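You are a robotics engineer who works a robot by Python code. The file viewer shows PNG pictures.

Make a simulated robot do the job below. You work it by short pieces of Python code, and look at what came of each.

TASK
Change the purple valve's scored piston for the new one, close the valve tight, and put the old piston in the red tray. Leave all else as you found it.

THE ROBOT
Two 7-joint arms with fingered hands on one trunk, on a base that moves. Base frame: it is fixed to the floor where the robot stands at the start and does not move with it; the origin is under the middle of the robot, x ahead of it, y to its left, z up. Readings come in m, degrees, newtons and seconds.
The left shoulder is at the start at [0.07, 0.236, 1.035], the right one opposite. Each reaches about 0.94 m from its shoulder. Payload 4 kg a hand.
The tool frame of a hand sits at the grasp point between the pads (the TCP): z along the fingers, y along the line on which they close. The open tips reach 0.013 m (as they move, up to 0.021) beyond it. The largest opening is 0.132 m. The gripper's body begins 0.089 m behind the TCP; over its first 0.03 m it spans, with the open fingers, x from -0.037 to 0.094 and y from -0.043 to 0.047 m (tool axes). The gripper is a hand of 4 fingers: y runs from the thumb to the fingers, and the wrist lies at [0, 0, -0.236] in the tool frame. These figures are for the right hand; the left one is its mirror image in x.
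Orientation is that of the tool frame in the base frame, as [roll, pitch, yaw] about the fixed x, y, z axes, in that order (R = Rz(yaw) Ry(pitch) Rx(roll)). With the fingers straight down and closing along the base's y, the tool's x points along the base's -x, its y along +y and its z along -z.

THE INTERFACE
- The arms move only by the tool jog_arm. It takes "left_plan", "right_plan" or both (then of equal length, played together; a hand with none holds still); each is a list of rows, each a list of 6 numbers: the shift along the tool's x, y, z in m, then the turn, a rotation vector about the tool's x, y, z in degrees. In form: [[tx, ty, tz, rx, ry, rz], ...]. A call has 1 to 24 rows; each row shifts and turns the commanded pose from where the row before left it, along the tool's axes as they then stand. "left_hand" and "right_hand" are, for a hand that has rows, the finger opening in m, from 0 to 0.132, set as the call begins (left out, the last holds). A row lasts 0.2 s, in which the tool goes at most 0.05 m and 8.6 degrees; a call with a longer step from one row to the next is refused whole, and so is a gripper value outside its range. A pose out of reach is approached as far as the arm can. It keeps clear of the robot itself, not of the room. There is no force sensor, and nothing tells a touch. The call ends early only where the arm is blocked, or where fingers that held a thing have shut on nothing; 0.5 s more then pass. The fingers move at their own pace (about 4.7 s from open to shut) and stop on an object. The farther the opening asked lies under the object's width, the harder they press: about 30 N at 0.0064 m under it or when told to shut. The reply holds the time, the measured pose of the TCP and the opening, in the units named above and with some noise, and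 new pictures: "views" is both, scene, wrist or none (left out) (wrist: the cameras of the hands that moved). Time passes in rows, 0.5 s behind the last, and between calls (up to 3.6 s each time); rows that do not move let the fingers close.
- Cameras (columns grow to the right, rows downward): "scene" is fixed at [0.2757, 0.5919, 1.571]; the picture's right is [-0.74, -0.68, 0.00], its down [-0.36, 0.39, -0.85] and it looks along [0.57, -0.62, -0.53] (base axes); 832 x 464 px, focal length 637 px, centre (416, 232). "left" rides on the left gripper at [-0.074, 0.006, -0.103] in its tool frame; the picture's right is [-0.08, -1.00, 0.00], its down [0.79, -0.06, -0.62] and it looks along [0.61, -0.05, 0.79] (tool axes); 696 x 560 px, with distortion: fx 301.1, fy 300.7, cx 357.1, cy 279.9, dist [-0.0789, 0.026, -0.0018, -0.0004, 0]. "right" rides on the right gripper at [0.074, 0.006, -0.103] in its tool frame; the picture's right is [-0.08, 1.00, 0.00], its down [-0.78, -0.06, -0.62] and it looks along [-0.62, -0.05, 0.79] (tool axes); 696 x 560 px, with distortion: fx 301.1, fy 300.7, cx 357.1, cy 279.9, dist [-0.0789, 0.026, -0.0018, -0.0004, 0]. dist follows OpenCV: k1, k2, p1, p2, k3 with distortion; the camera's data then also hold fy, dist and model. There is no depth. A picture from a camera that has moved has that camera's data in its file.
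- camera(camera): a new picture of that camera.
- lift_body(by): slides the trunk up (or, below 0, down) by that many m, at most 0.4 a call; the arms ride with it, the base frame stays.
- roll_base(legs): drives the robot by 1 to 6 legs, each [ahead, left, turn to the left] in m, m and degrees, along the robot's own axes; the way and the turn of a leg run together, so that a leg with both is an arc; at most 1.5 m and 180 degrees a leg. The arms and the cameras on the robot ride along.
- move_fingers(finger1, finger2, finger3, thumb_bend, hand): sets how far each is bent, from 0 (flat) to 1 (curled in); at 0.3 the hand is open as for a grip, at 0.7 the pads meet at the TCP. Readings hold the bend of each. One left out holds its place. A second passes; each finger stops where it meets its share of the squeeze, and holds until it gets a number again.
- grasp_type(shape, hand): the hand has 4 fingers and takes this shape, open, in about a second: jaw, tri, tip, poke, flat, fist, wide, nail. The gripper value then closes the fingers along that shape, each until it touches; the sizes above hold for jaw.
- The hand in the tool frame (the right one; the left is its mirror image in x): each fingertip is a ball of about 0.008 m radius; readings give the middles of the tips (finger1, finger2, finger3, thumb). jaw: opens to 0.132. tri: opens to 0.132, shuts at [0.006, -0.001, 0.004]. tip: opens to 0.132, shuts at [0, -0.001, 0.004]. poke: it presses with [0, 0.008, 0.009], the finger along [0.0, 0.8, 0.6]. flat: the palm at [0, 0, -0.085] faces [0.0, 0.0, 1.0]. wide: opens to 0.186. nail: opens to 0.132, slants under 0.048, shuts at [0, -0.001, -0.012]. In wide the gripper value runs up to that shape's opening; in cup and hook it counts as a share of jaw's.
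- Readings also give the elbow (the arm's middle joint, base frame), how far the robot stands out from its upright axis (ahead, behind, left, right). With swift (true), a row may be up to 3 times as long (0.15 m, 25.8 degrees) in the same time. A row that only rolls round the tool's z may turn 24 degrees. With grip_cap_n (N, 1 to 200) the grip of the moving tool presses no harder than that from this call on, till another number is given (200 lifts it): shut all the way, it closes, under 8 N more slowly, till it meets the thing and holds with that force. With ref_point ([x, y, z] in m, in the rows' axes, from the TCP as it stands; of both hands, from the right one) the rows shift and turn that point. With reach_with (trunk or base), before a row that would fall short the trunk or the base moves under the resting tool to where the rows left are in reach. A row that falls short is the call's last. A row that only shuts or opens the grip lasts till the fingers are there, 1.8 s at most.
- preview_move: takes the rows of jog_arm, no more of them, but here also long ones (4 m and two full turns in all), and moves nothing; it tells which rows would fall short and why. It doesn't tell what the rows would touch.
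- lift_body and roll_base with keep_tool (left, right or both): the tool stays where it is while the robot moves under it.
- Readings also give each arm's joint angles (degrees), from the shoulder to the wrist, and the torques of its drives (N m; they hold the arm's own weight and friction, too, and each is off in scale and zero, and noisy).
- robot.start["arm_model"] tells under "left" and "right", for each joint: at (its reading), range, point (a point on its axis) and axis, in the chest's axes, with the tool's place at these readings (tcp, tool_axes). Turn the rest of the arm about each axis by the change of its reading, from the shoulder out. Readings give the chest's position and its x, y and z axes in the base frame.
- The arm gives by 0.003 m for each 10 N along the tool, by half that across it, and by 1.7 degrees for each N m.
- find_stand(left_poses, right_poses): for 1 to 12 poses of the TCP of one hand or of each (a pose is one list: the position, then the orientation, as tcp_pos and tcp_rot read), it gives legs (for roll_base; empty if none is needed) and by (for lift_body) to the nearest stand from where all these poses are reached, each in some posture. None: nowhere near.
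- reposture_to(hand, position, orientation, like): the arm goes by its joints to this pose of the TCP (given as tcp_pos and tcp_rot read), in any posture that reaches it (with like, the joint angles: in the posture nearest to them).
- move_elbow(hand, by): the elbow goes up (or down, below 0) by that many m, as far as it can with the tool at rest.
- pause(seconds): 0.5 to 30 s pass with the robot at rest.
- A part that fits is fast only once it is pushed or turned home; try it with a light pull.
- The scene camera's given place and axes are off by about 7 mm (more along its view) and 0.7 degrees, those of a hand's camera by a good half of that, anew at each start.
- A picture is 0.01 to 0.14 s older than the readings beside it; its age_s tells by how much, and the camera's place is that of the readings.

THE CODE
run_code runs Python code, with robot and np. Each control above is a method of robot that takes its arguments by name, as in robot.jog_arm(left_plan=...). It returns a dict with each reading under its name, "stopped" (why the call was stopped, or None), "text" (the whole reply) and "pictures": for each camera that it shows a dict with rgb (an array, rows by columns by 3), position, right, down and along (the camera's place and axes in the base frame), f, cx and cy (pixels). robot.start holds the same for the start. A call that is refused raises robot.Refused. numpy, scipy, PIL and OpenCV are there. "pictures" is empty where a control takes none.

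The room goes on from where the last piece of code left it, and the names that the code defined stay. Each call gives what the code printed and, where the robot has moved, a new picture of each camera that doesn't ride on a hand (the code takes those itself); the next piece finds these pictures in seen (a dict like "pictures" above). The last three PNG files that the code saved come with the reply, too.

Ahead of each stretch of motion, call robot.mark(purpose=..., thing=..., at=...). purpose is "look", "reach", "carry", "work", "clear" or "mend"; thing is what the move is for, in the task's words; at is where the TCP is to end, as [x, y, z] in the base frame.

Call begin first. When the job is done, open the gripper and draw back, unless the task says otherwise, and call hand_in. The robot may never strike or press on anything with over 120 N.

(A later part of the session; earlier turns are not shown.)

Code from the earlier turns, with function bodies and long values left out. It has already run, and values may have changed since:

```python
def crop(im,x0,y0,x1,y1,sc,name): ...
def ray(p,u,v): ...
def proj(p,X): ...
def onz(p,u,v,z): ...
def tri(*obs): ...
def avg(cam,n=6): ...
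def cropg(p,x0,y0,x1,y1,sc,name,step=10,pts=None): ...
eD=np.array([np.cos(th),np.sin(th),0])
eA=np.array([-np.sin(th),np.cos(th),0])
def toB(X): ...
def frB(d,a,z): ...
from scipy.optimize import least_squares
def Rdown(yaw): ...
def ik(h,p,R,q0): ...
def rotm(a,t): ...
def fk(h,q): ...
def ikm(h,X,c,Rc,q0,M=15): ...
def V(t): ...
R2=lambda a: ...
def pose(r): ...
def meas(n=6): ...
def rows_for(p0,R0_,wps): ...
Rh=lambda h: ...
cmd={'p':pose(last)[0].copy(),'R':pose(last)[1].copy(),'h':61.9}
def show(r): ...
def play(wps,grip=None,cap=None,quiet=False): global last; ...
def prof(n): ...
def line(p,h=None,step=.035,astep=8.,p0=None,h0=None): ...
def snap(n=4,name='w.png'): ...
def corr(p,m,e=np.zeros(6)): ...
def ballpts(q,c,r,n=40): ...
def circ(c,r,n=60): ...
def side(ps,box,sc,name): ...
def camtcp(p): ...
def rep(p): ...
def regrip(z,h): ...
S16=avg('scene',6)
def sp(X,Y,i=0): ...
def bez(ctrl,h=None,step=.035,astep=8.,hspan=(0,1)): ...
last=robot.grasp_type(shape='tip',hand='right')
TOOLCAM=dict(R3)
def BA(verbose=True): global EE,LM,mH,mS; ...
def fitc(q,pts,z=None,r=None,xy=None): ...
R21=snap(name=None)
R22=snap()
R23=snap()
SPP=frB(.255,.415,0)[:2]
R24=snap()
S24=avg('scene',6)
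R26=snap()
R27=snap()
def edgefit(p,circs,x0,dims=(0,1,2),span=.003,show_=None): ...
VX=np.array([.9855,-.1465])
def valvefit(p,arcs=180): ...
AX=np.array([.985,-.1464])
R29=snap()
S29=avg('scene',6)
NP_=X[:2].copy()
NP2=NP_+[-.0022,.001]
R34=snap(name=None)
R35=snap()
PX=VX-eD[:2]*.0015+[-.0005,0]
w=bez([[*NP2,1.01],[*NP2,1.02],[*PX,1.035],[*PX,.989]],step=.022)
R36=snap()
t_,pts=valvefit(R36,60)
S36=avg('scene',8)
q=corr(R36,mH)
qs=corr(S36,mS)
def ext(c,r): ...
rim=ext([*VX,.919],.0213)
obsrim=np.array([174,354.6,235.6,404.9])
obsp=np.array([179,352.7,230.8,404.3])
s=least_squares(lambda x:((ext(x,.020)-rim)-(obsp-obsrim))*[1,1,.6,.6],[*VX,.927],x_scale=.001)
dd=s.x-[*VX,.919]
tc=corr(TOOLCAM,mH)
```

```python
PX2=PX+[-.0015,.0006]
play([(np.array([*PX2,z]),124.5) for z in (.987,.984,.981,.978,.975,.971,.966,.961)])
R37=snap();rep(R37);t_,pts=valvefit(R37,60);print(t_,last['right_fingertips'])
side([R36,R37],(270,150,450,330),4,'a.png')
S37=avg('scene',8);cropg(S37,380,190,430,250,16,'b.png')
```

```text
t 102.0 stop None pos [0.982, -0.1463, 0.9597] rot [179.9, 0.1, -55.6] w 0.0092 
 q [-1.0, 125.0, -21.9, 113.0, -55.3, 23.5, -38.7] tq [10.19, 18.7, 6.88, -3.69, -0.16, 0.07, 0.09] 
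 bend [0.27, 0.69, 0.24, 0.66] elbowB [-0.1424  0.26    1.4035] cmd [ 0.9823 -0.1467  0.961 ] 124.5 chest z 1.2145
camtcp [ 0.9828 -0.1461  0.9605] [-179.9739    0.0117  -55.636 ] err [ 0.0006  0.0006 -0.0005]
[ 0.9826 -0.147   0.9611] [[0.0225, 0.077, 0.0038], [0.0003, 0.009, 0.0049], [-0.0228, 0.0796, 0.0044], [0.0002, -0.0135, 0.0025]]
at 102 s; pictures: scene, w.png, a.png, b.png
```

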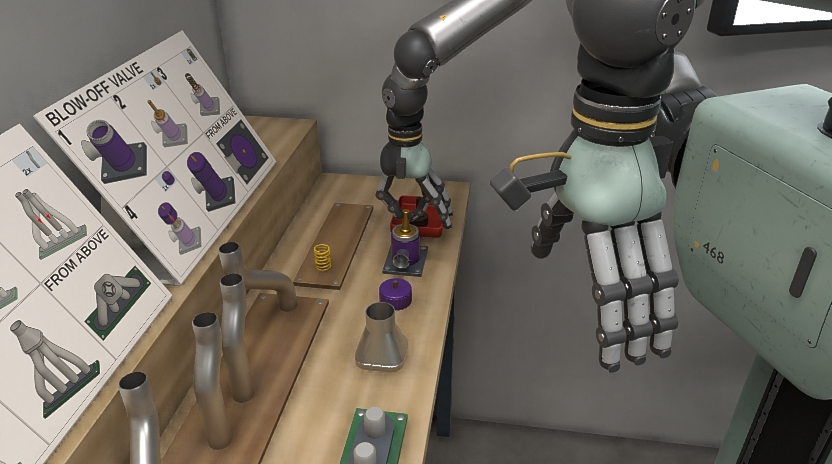

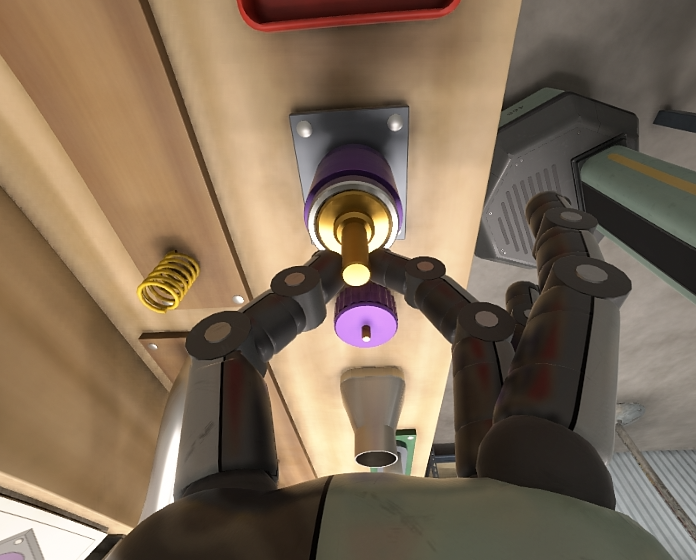

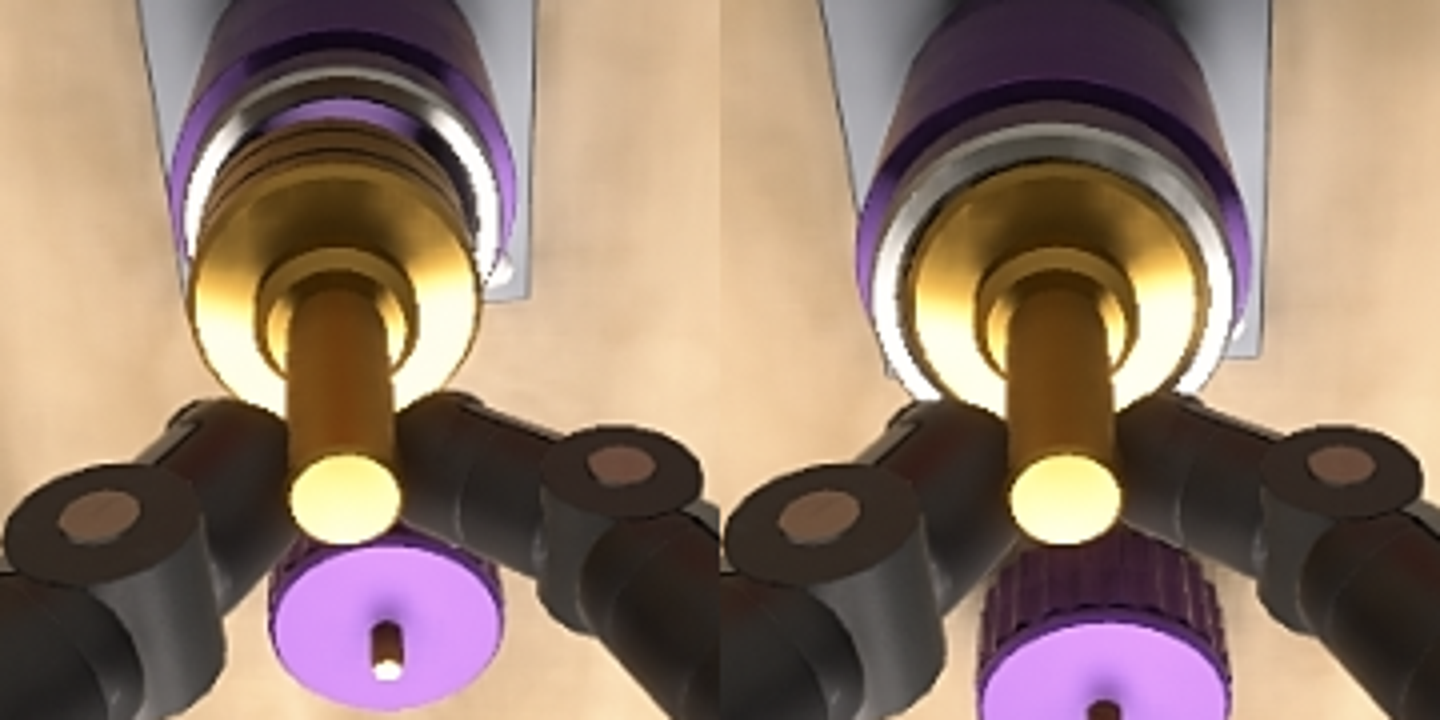

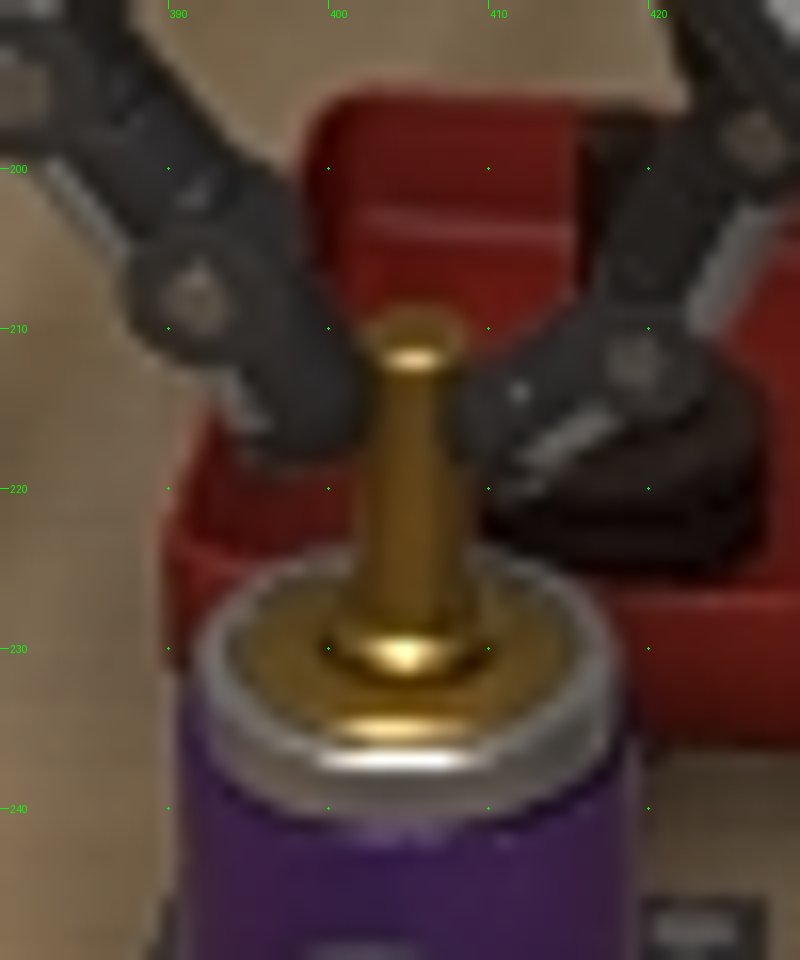

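```python
PX3=PX2+eD[:2]*.0008
play(line([*PX3,.9275],step=.007))
R38=snap();rep(R38);t_,pts=valvefit(R38,60);print(t_,last['right_fingertips'])
side([R29,R38],(270,150,450,330),4,'a.png')
S38=avg('scene',8);side([S29,S38],(380,200,430,250),14,'b.png')
```

```text
t 103.7 stop None pos [0.9823, -0.1471, 0.9286] rot [-180.0, 0.0, -55.6] w 0.0092 
 q [-4.4, 121.9, -21.8, 112.4, -53.7, 19.6, -38.6] tq [8.32, 16.21, 6.42, -3.29, 0.14, 0.14, 0.01] 
 bend [0.27, 0.69, 0.24, 0.66] elbowB [-0.1305  0.2561  1.3867] cmd [ 0.9829 -0.1463  0.9275] 124.5 chest z 1.2149
camtcp [ 0.9834 -0.1461  0.9284] [-179.8812   -0.0726  -55.6462] err [0.0004 0.0002 0.0009]
[ 0.9835 -0.1466  0.9268] [[0.0225, 0.077, 0.0038], [-0.0004, 0.0101, 0.0047], [-0.0228, 0.0796, 0.0044], [0.0002, -0.0135, 0.0025]]
at 104 s; pictures: scene, w.png, a.png, b.png
```

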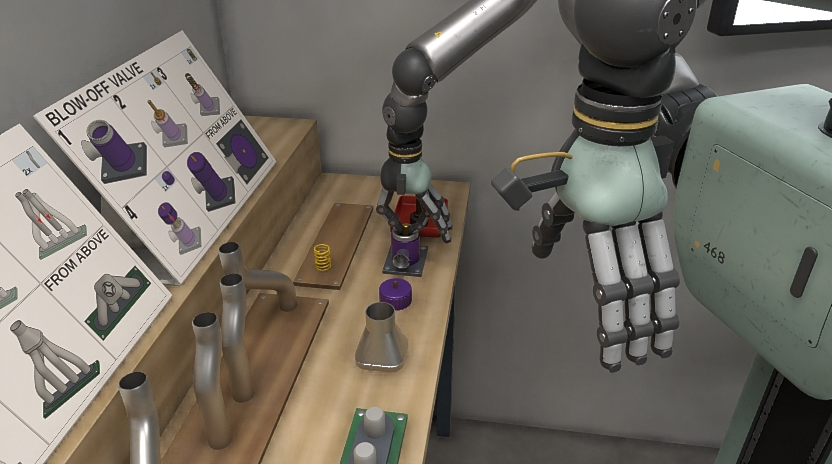

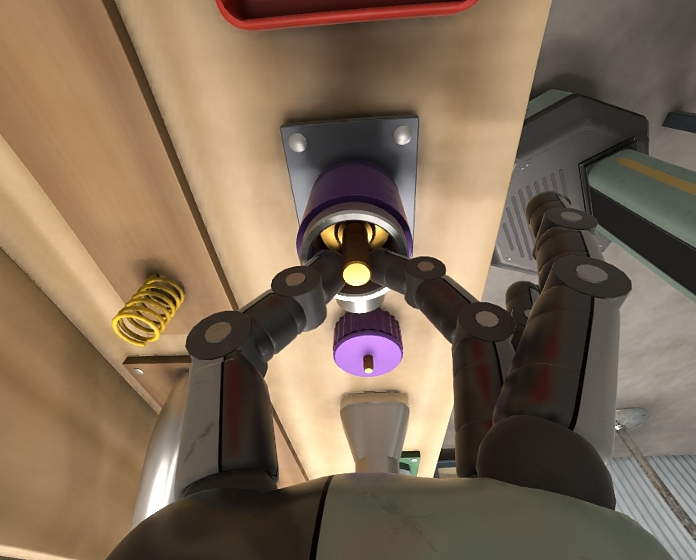

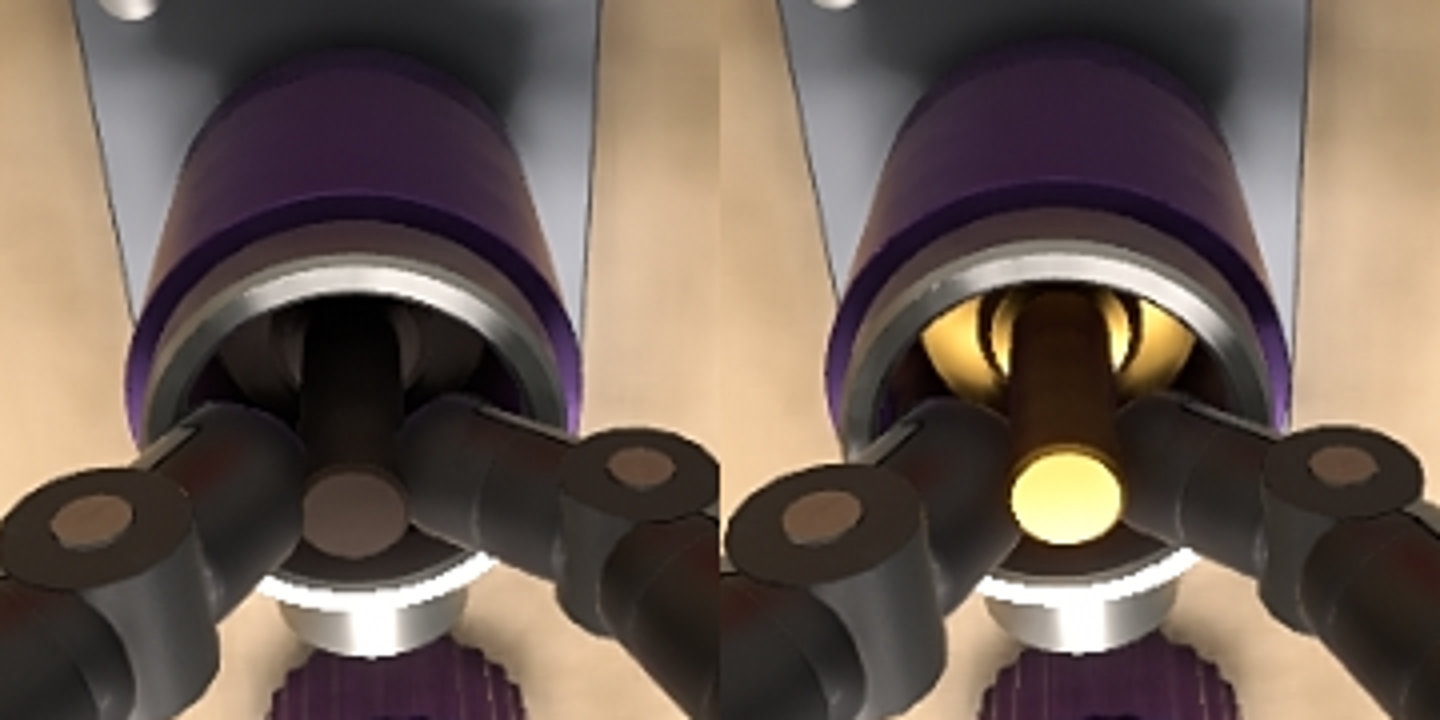

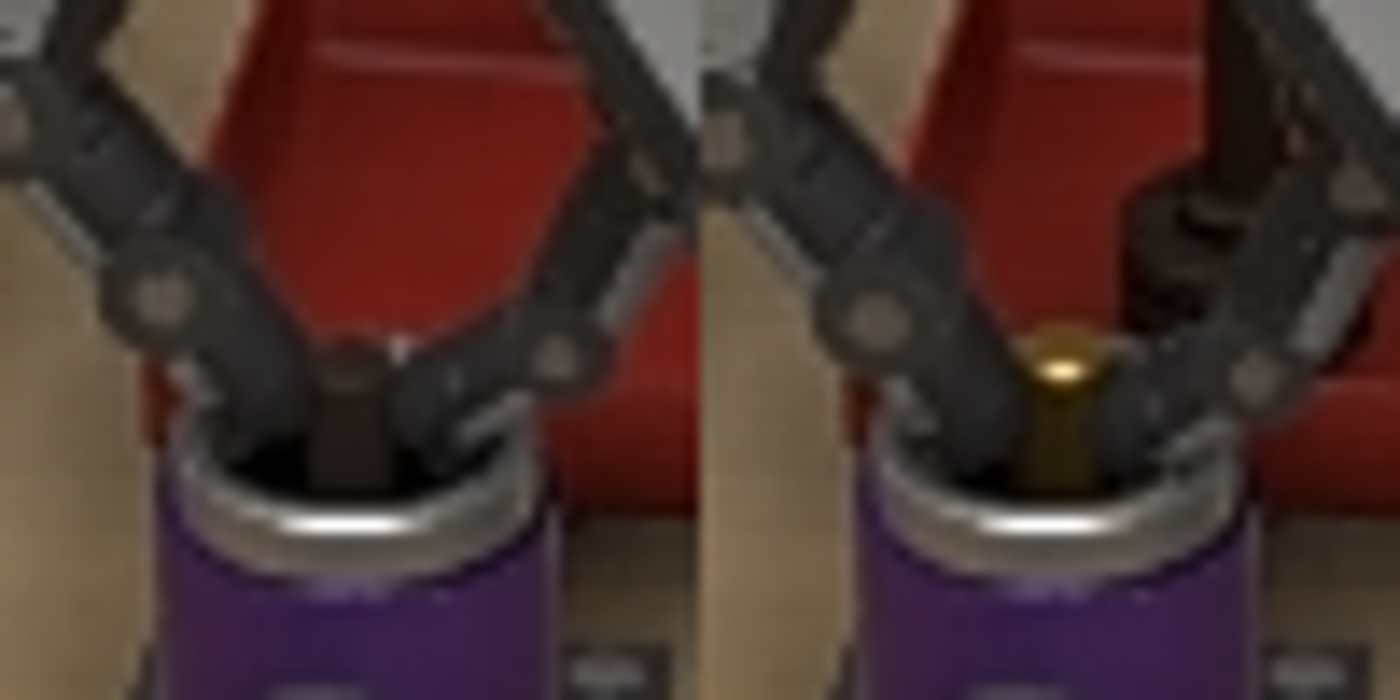

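```python
robot.mark(purpose='clear',thing="new piston",at=[*PX3.tolist(),.952])
play([(cmd['p'],cmd['h'])],grip=.019)
print(last['right_fingertips'])
play(line([*PX3,.952],step=.009),grip=.044)
R39=snap();rep(R39);t_,pts=valvefit(R39,180);print(t_,last['right_fingertips'])
side([R27,R39],(290,150,430,290),5,'a.png')
S39=avg('scene',8);side([S24,S39],(380,200,430,250),14,'b.png')
```

```text
t 105.2 stop None pos [0.9822, -0.1476, 0.9286] rot [-180.0, 0.0, -55.6] w 0.0188 
 q [-4.3, 121.9, -21.9, 112.4, -53.7, 19.6, -38.7] tq [9.01, 16.27, 5.96, -3.17, 0.45, 0.08, 0.04] 
 bend [0.27, 0.69, 0.24, 0.64] elbowB [-0.1305  0.2561  1.3867] cmd [ 0.9829 -0.1463  0.9275] 124.5 chest z 1.2148
[[0.0225, 0.077, 0.0038], [-0.0006, 0.0103, 0.0031], [-0.0228, 0.0796, 0.0044], [0.0003, -0.0147, 0.0011]]
t 106.7 stop None pos [0.9829, -0.1466, 0.9501] rot [179.9, 0.0, -55.6] w 0.0449 
 q [-2.4, 124.7, -22.0, 112.8, -54.1, 22.7, -38.5] tq [10.47, 18.19, 6.23, -3.22, -0.15, 0.23, 0.11] 
 bend [0.02, 0.56, 0.01, 0.56] elbowB [-0.1397  0.2615  1.4008] cmd [ 0.9829 -0.1463  0.952 ] 124.5 chest z 1.2142
camtcp [ 0.9849 -0.1472  0.9503] [179.9529  -0.1449 -55.6248] err [ 0.0019 -0.0009 -0.0017]
[ 0.9842 -0.1467  0.9519] [[0.0233, 0.1001, -0.0104], [0.0004, 0.0306, 0.0067], [-0.0226, 0.1019, -0.0121], [0.0, -0.0319, 0.0024]]
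at 107 s; pictures: scene, w.png, a.png, b.png
```

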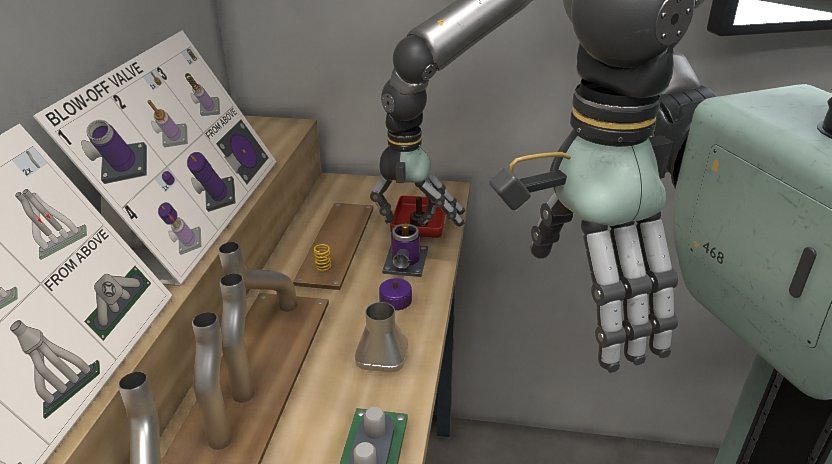

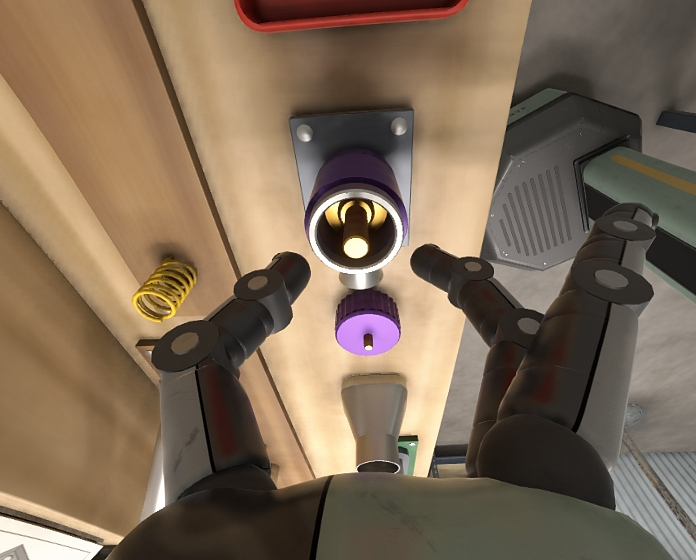

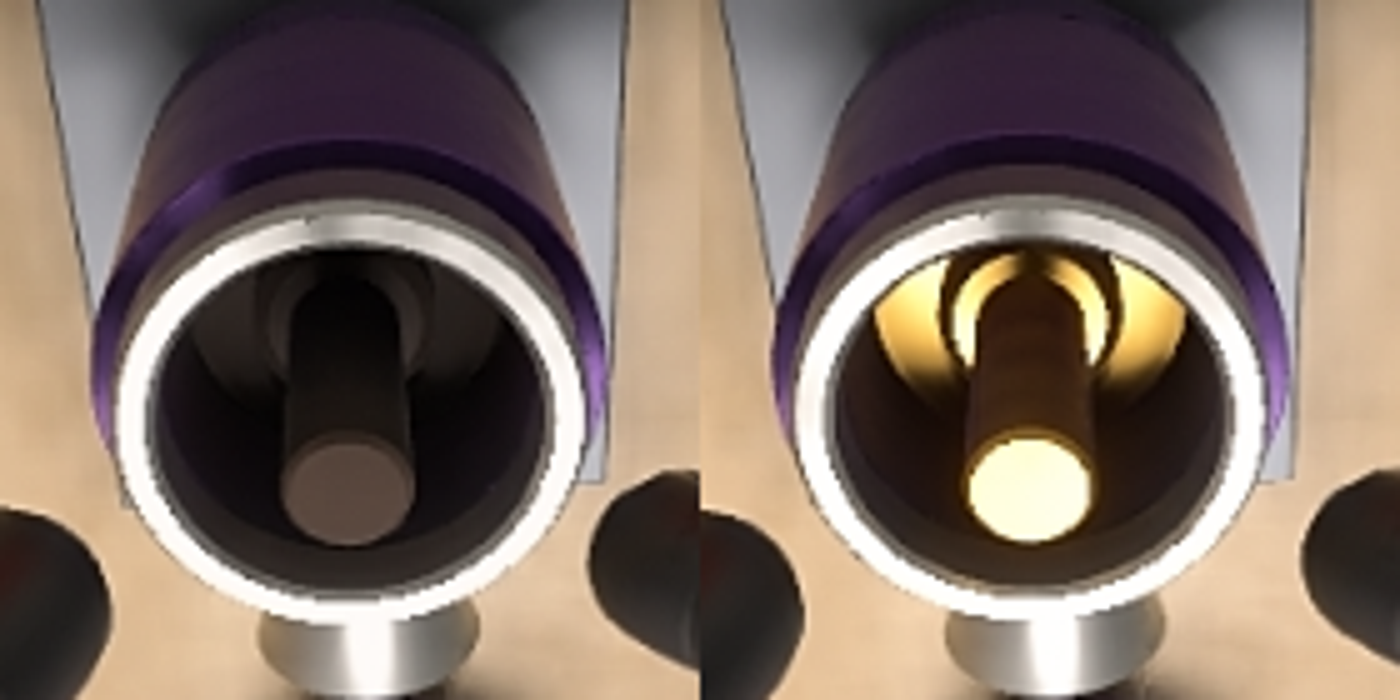

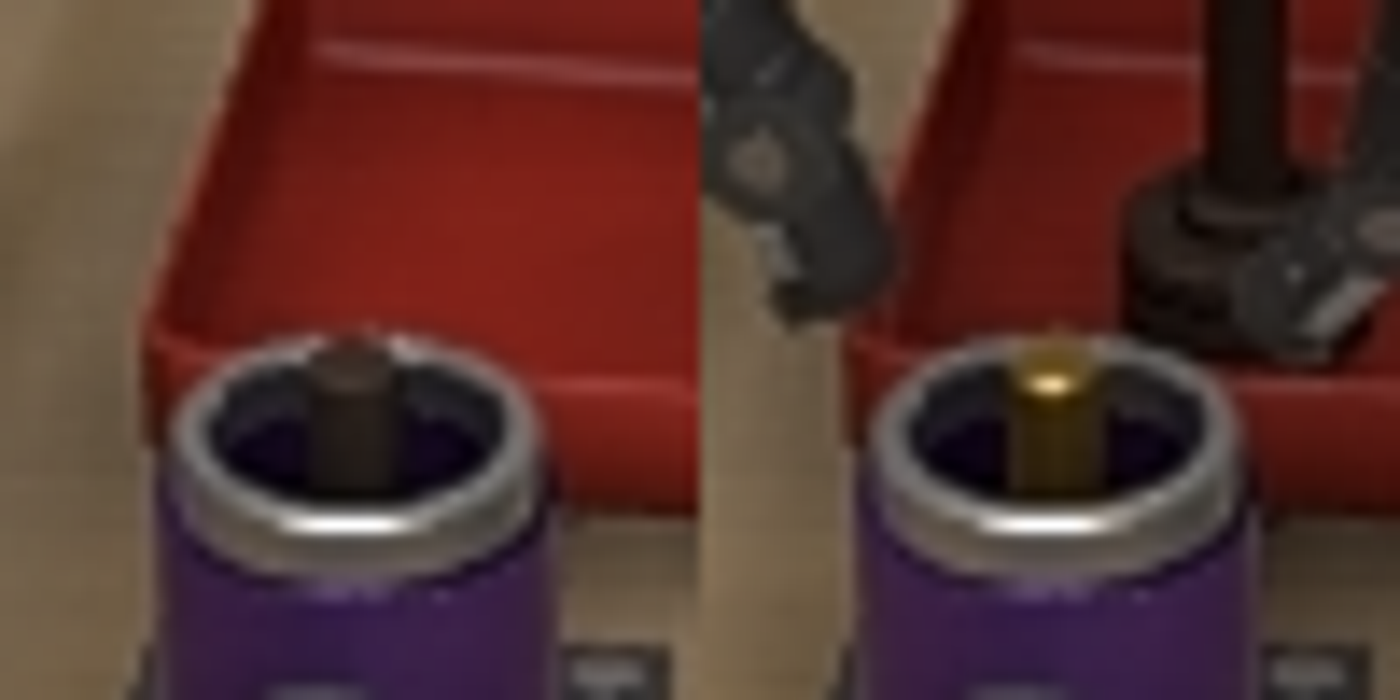

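```python
robot.mark(purpose='reach',thing="valve's spring",at=[*SPP.tolist(),.903])
w=bez([[*PX3,.975],[*SPP,.985],[*SPP,.97],[*SPP,.96],[*SPP,.903]],step=.025)
print([ (round(float(np.linalg.norm(p[:2]-SPP)),3),round(float(p[2]),3)) for p,h in w])
play(w)
R40=snap();rep(R40)
side([R24,R26,R40],(290,180,430,320),3.5,'a.png')
```

```text
[(0.158, 0.958), (0.142, 0.964), (0.118, 0.969), (0.094, 0.972), (0.069, 0.974), (0.044, 0.973), (0.02, 0.968), (0.003, 0.952), (0.0, 0.928), (0.0, 0.911), (0.0, 0.903)]
t 109.4 stop None pos [1.078, -0.0149, 0.9032] rot [179.9, 0.1, -55.6] w 0.0444 
 q [-47.7, 132.7, 6.0, 79.4, -44.0, 34.9, -36.5] tq [18.99, 11.61, 4.92, -4.99, -0.09, 0.02, -0.05] 
 bend [0.02, 0.56, 0.01, 0.56] elbowB [-0.0152  0.3685  1.3489] cmd [ 1.0781 -0.0146  0.903 ] 124.5 chest z 1.2146
camtcp [ 1.0785 -0.0154  0.9017] [-179.9948   -0.0063  -55.5738] err [ 0.0004 -0.0009 -0.0013]
at 109 s; pictures: scene, w.png, a.png
```

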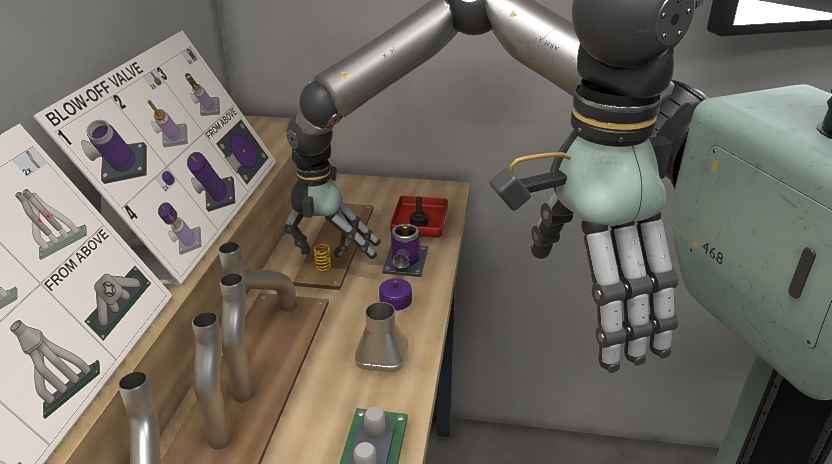

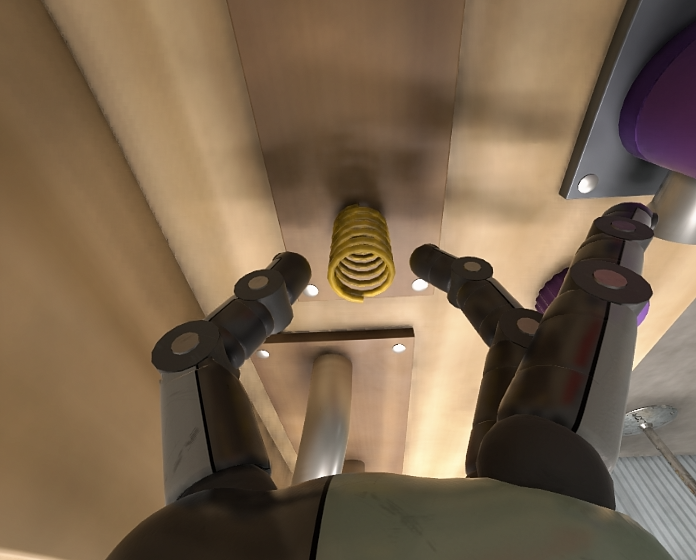

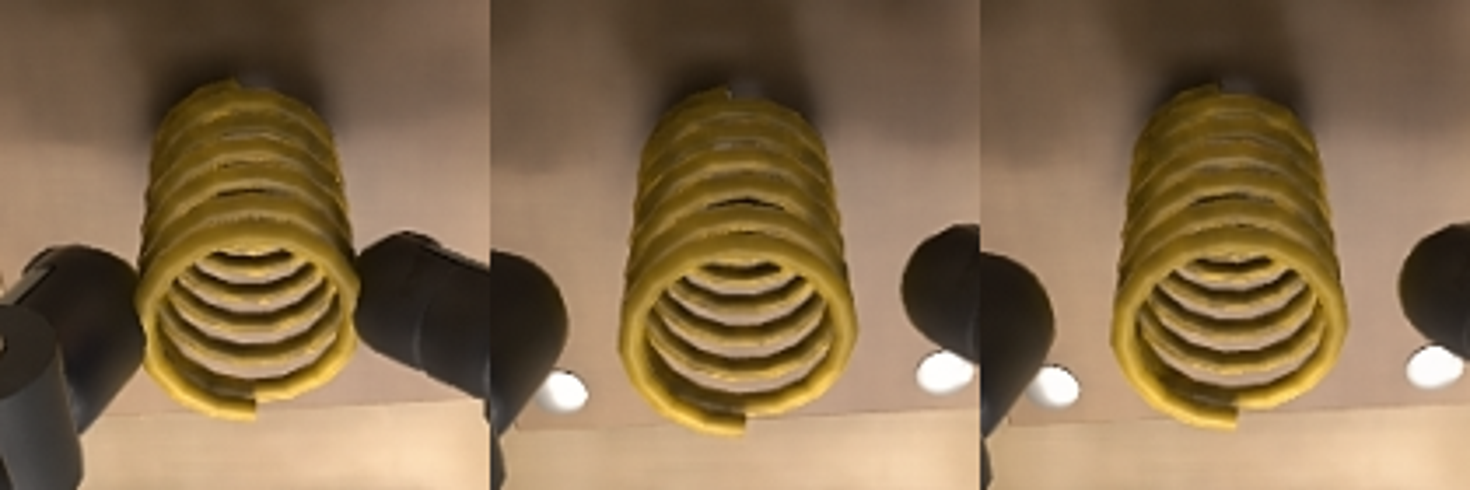

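```python
play([(cmd['p'],cmd['h'])],grip=0.0,cap=8)
R41=snap(name=None)
assert .022<last['right_width']<.031
robot.mark(purpose='carry',thing="valve's spring",at=[*AX.tolist(),.933])
w=bez([[*SPP,1.0],[*SPP,1.01],[*AX,1.025],[*AX,.984]],step=.024)
play(w)
R42=snap();rep(R42);t_,pts=valvefit(R42,60);print(t_,last['right_fingertips'])
side([R23,R41,R42],(290,140,430,320),3.5,'a.png')
S42=avg('scene',8);cropg(S42,380,190,430,250,16,'b.png')
```

```text
t 111.1 stop None pos [1.078, -0.0149, 0.9033] rot [179.9, 0.1, -55.6] w 0.0253 
 q [-47.6, 132.7, 6.0, 79.4, -44.0, 34.9, -36.5] tq [19.03, 11.34, 5.06, -4.99, -0.22, 0.09, 0.06] 
 bend [0.13, 0.63, 0.12, 0.62] elbowB [-0.0169  0.3686  1.3519] cmd [ 1.0781 -0.0146  0.903 ] 124.5 chest z 1.2145
t 114.1 stop None pos [0.9861, -0.148, 0.9812] rot [179.9, 0.1, -55.6] w 0.0253 
 q [0.8, 126.4, -21.2, 112.0, -57.4, 26.3, -39.9] tq [8.94, 18.07, 6.93, -4.24, -0.26, 0.22, 0.03] 
 bend [0.22, 0.63, 0.27, 0.62] elbowB [-0.1528  0.2588  1.4107] cmd [ 0.985  -0.1464  0.984 ] 124.5 chest z 1.2147
camtcp [ 0.9875 -0.148   0.9827] [-179.9646   -0.007   -55.5522] err [ 0.0025 -0.0016 -0.0013]
[ 0.9875 -0.1478  0.9818] [[0.0226, 0.0817, 0.003], [0.0002, 0.0202, 0.0054], [-0.0231, 0.0763, 0.0037], [0.0007, -0.0223, 0.0031]]
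at 114 s; pictures: scene, w.png, a.png, b.png
```

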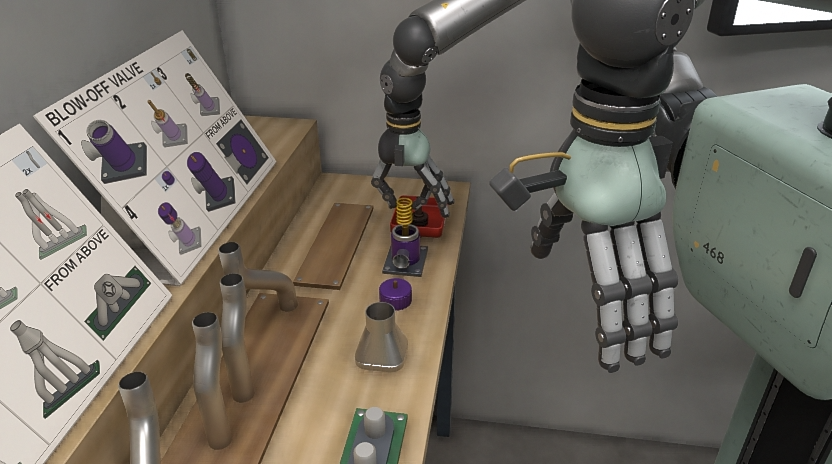

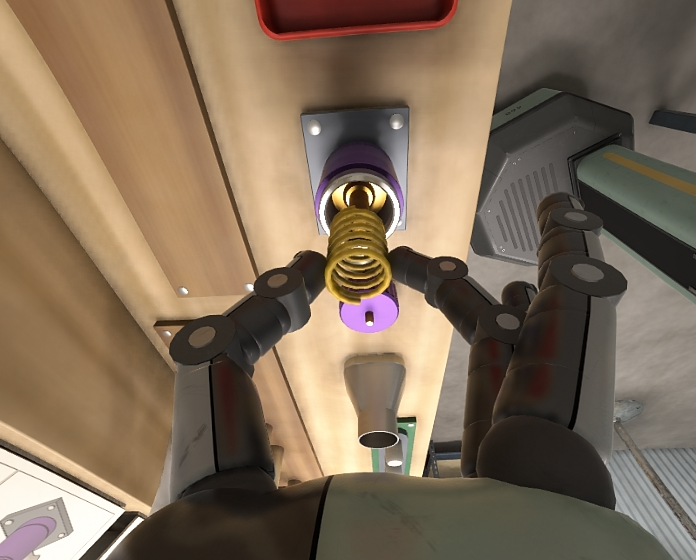

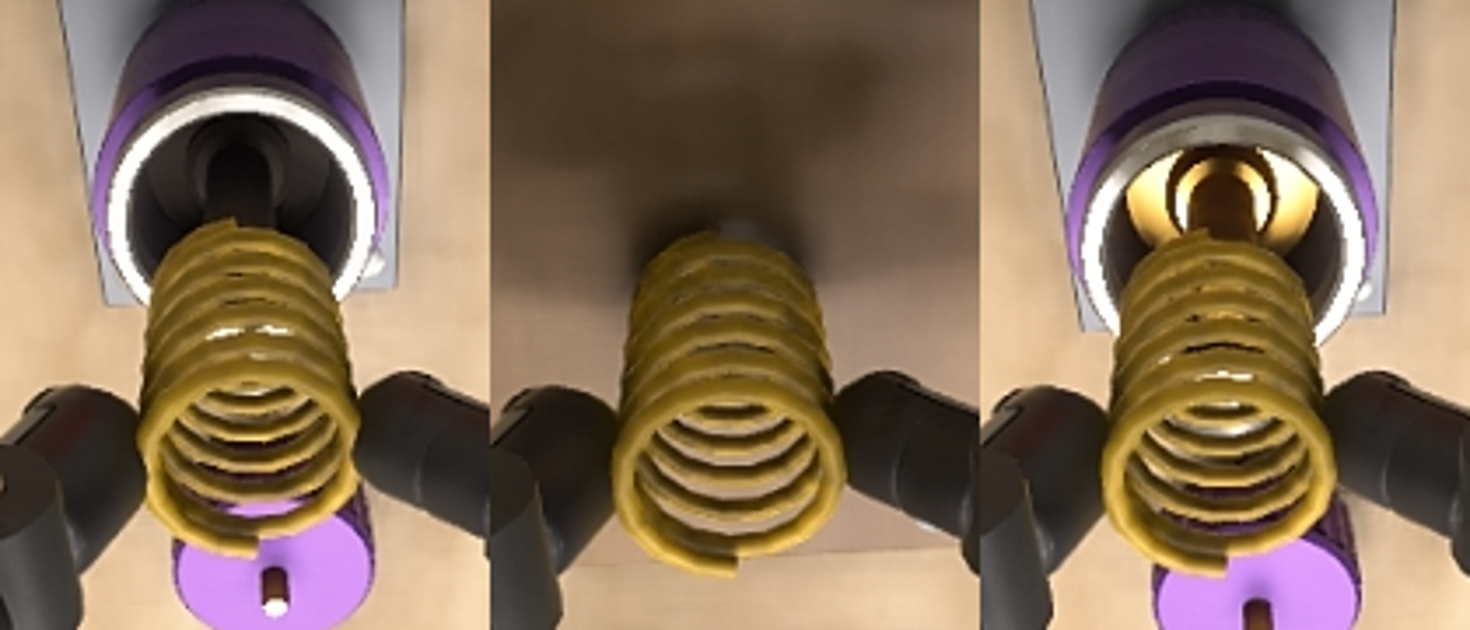

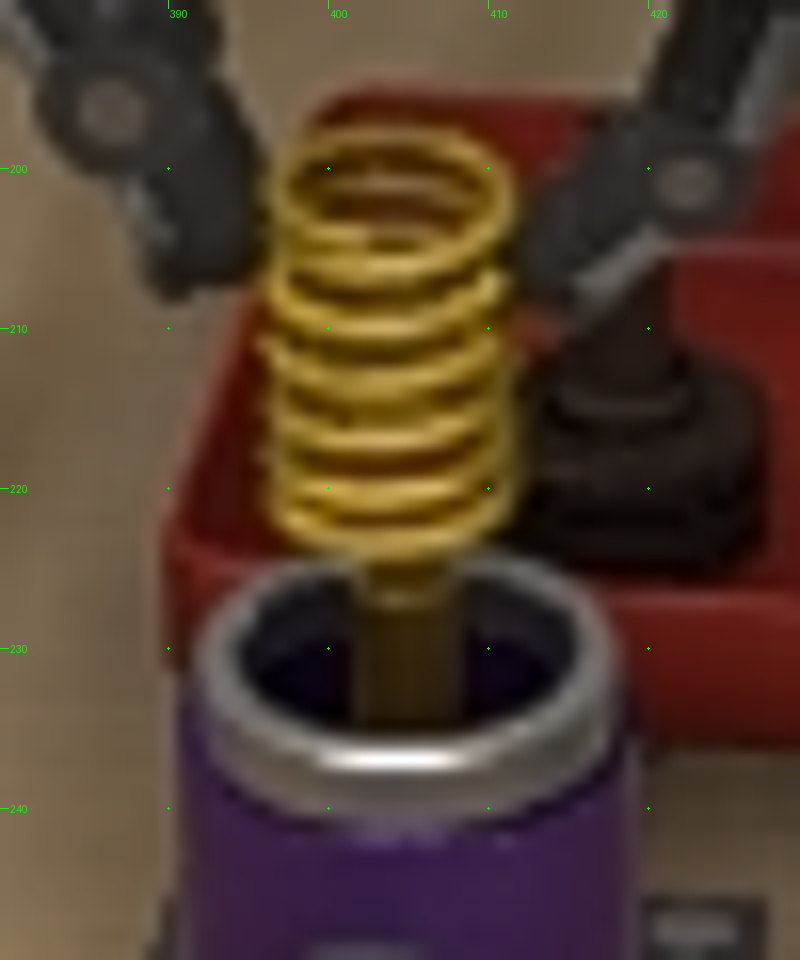

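```python
SX=AX-eD[:2]*.002+eA[:2]*.0003
play(line([*SX,.9338],step=.007))
R43=snap();rep(R43);t_,pts=valvefit(R43,60);print(t_,last['right_fingertips'])
side([R22,R42,R43],(290,140,430,320),3.5,'a.png')
S43=avg('scene',8);side([S16,S43],(380,200,430,250),14,'b.png')
```

```text
t 116.2 stop None pos [0.9829, -0.1478, 0.9349] rot [-179.8, -0.1, -55.7] w 0.0254 
 q [-2.8, 121.9, -22.1, 112.3, -54.8, 20.1, -39.2] tq [8.33, 16.07, 5.28, -2.57, -0.12, 0.18, -0.03] 
 bend [0.22, 0.63, 0.27, 0.62] elbowB [-0.1297  0.2541  1.3887] cmd [ 0.9832 -0.1473  0.9338] 124.5 chest z 1.2137
camtcp [ 0.9848 -0.1485  0.936 ] [-179.7069   -0.0813  -55.5205] err [ 0.0016 -0.0012  0.0022]
[ 0.9851 -0.1477  0.9337] [[0.0226, 0.0817, 0.003], [0.0002, 0.0202, 0.0054], [-0.0231, 0.0763, 0.0037], [0.0007, -0.0223, 0.0031]]
at 116 s; pictures: scene, w.png, a.png, b.png
```

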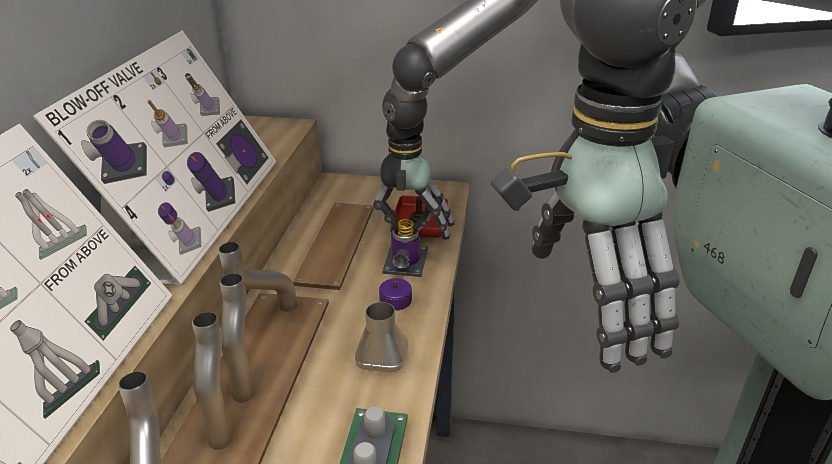

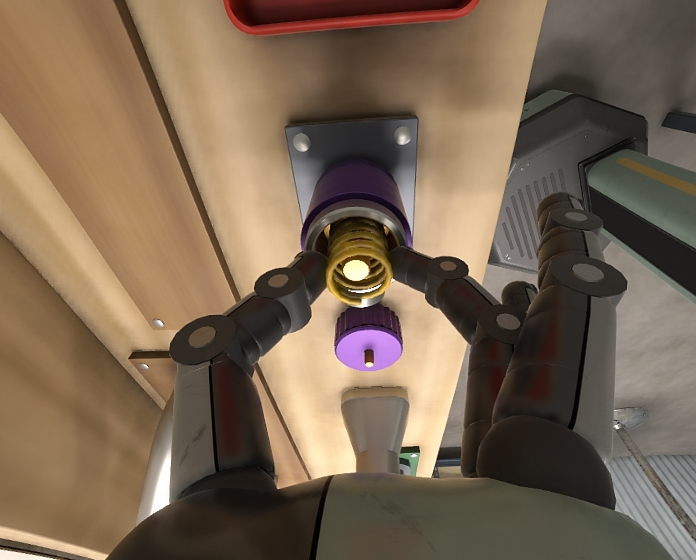

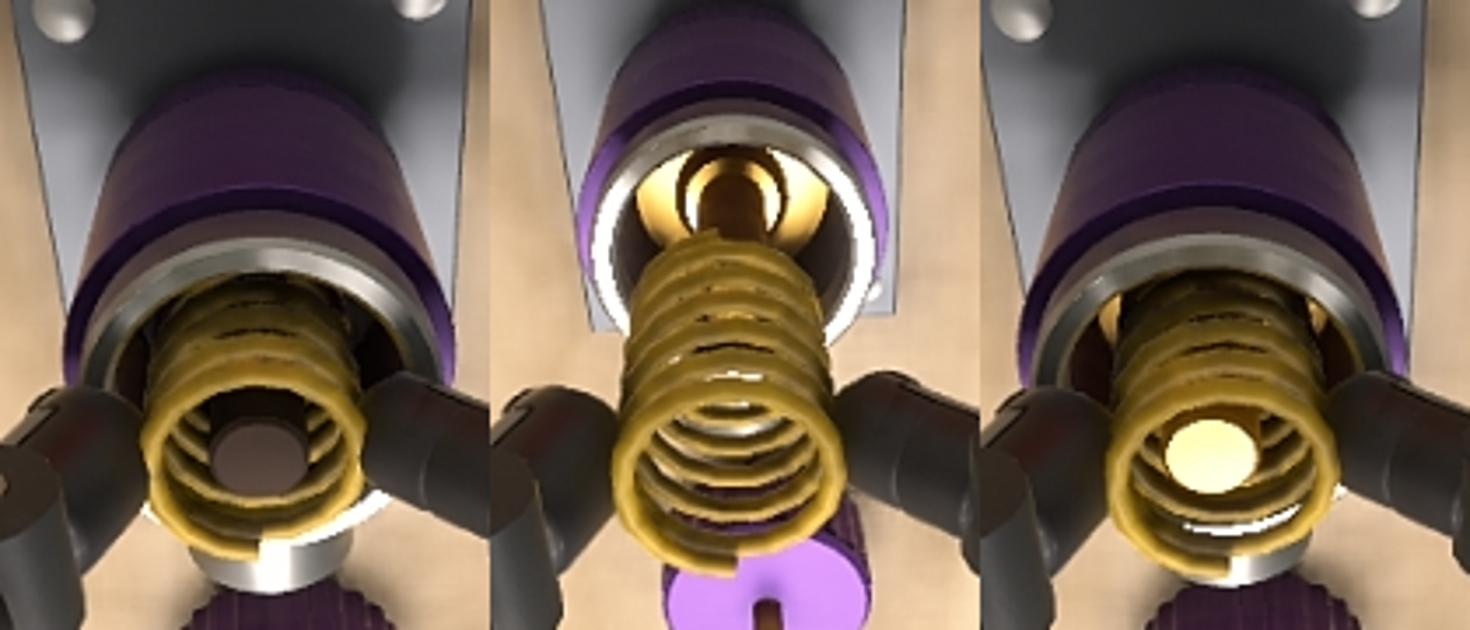

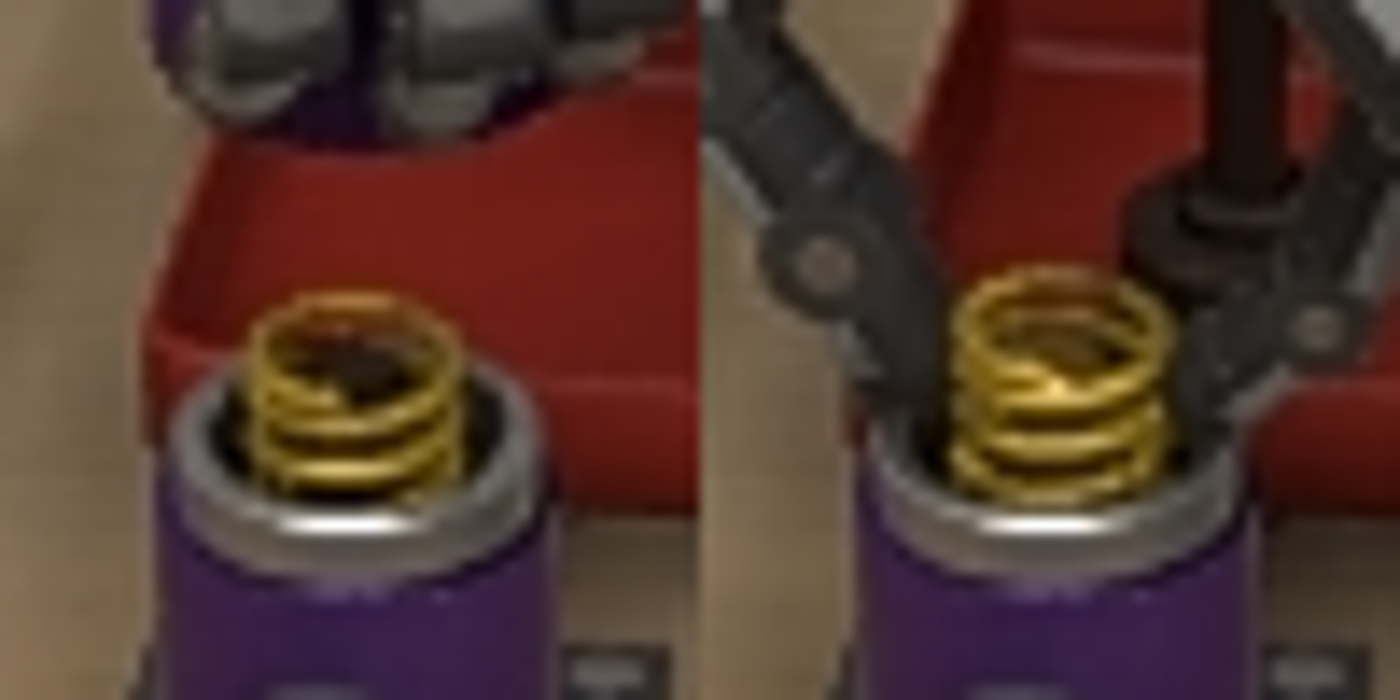

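```python
robot.mark(purpose='clear',thing="valve's spring",at=[*SX.tolist(),.96])
last=robot.grasp_type(shape='jaw',hand='right');show(last)
R44=snap();rep(R44);t_,pts=valvefit(R44,60);print(t_,last['right_fingertips'])
side([R21,R44],(290,160,430,320),5,'a.png')
S44=avg('scene',8);side([S16,S44],(380,200,430,250),14,'b.png')
```

```text
t 117.1 stop None pos [0.9903, -0.1431, 0.9397] rot [-179.4, -0.1, -55.5] w 0.1119 
 q [-3.1, 122.2, -21.4, 111.5, -54.8, 20.6, -39.5] tq [3.04, 11.58, -0.18, 4.12, -2.61, 2.84, 0.02] 
 bend [0.3, 0.58, 0.3, 0.32] elbowB [-0.1299  0.2556  1.3877] cmd [ 0.9832 -0.1473  0.9338] 124.5 chest z 1.2135
camtcp [ 0.9946 -0.1415  0.9404] [-178.7818   -0.0564  -55.4706] err [0.0114 0.0057 0.0066]
[ 0.995  -0.1409  0.9396] [[0.0236, 0.0746, 0.0042], [0.0005, 0.0259, 0.0095], [-0.0227, 0.0736, 0.0045], [-0.0004, -0.072, 0.0053]]
at 120 s; pictures: scene, w.png, a.png, b.png
```

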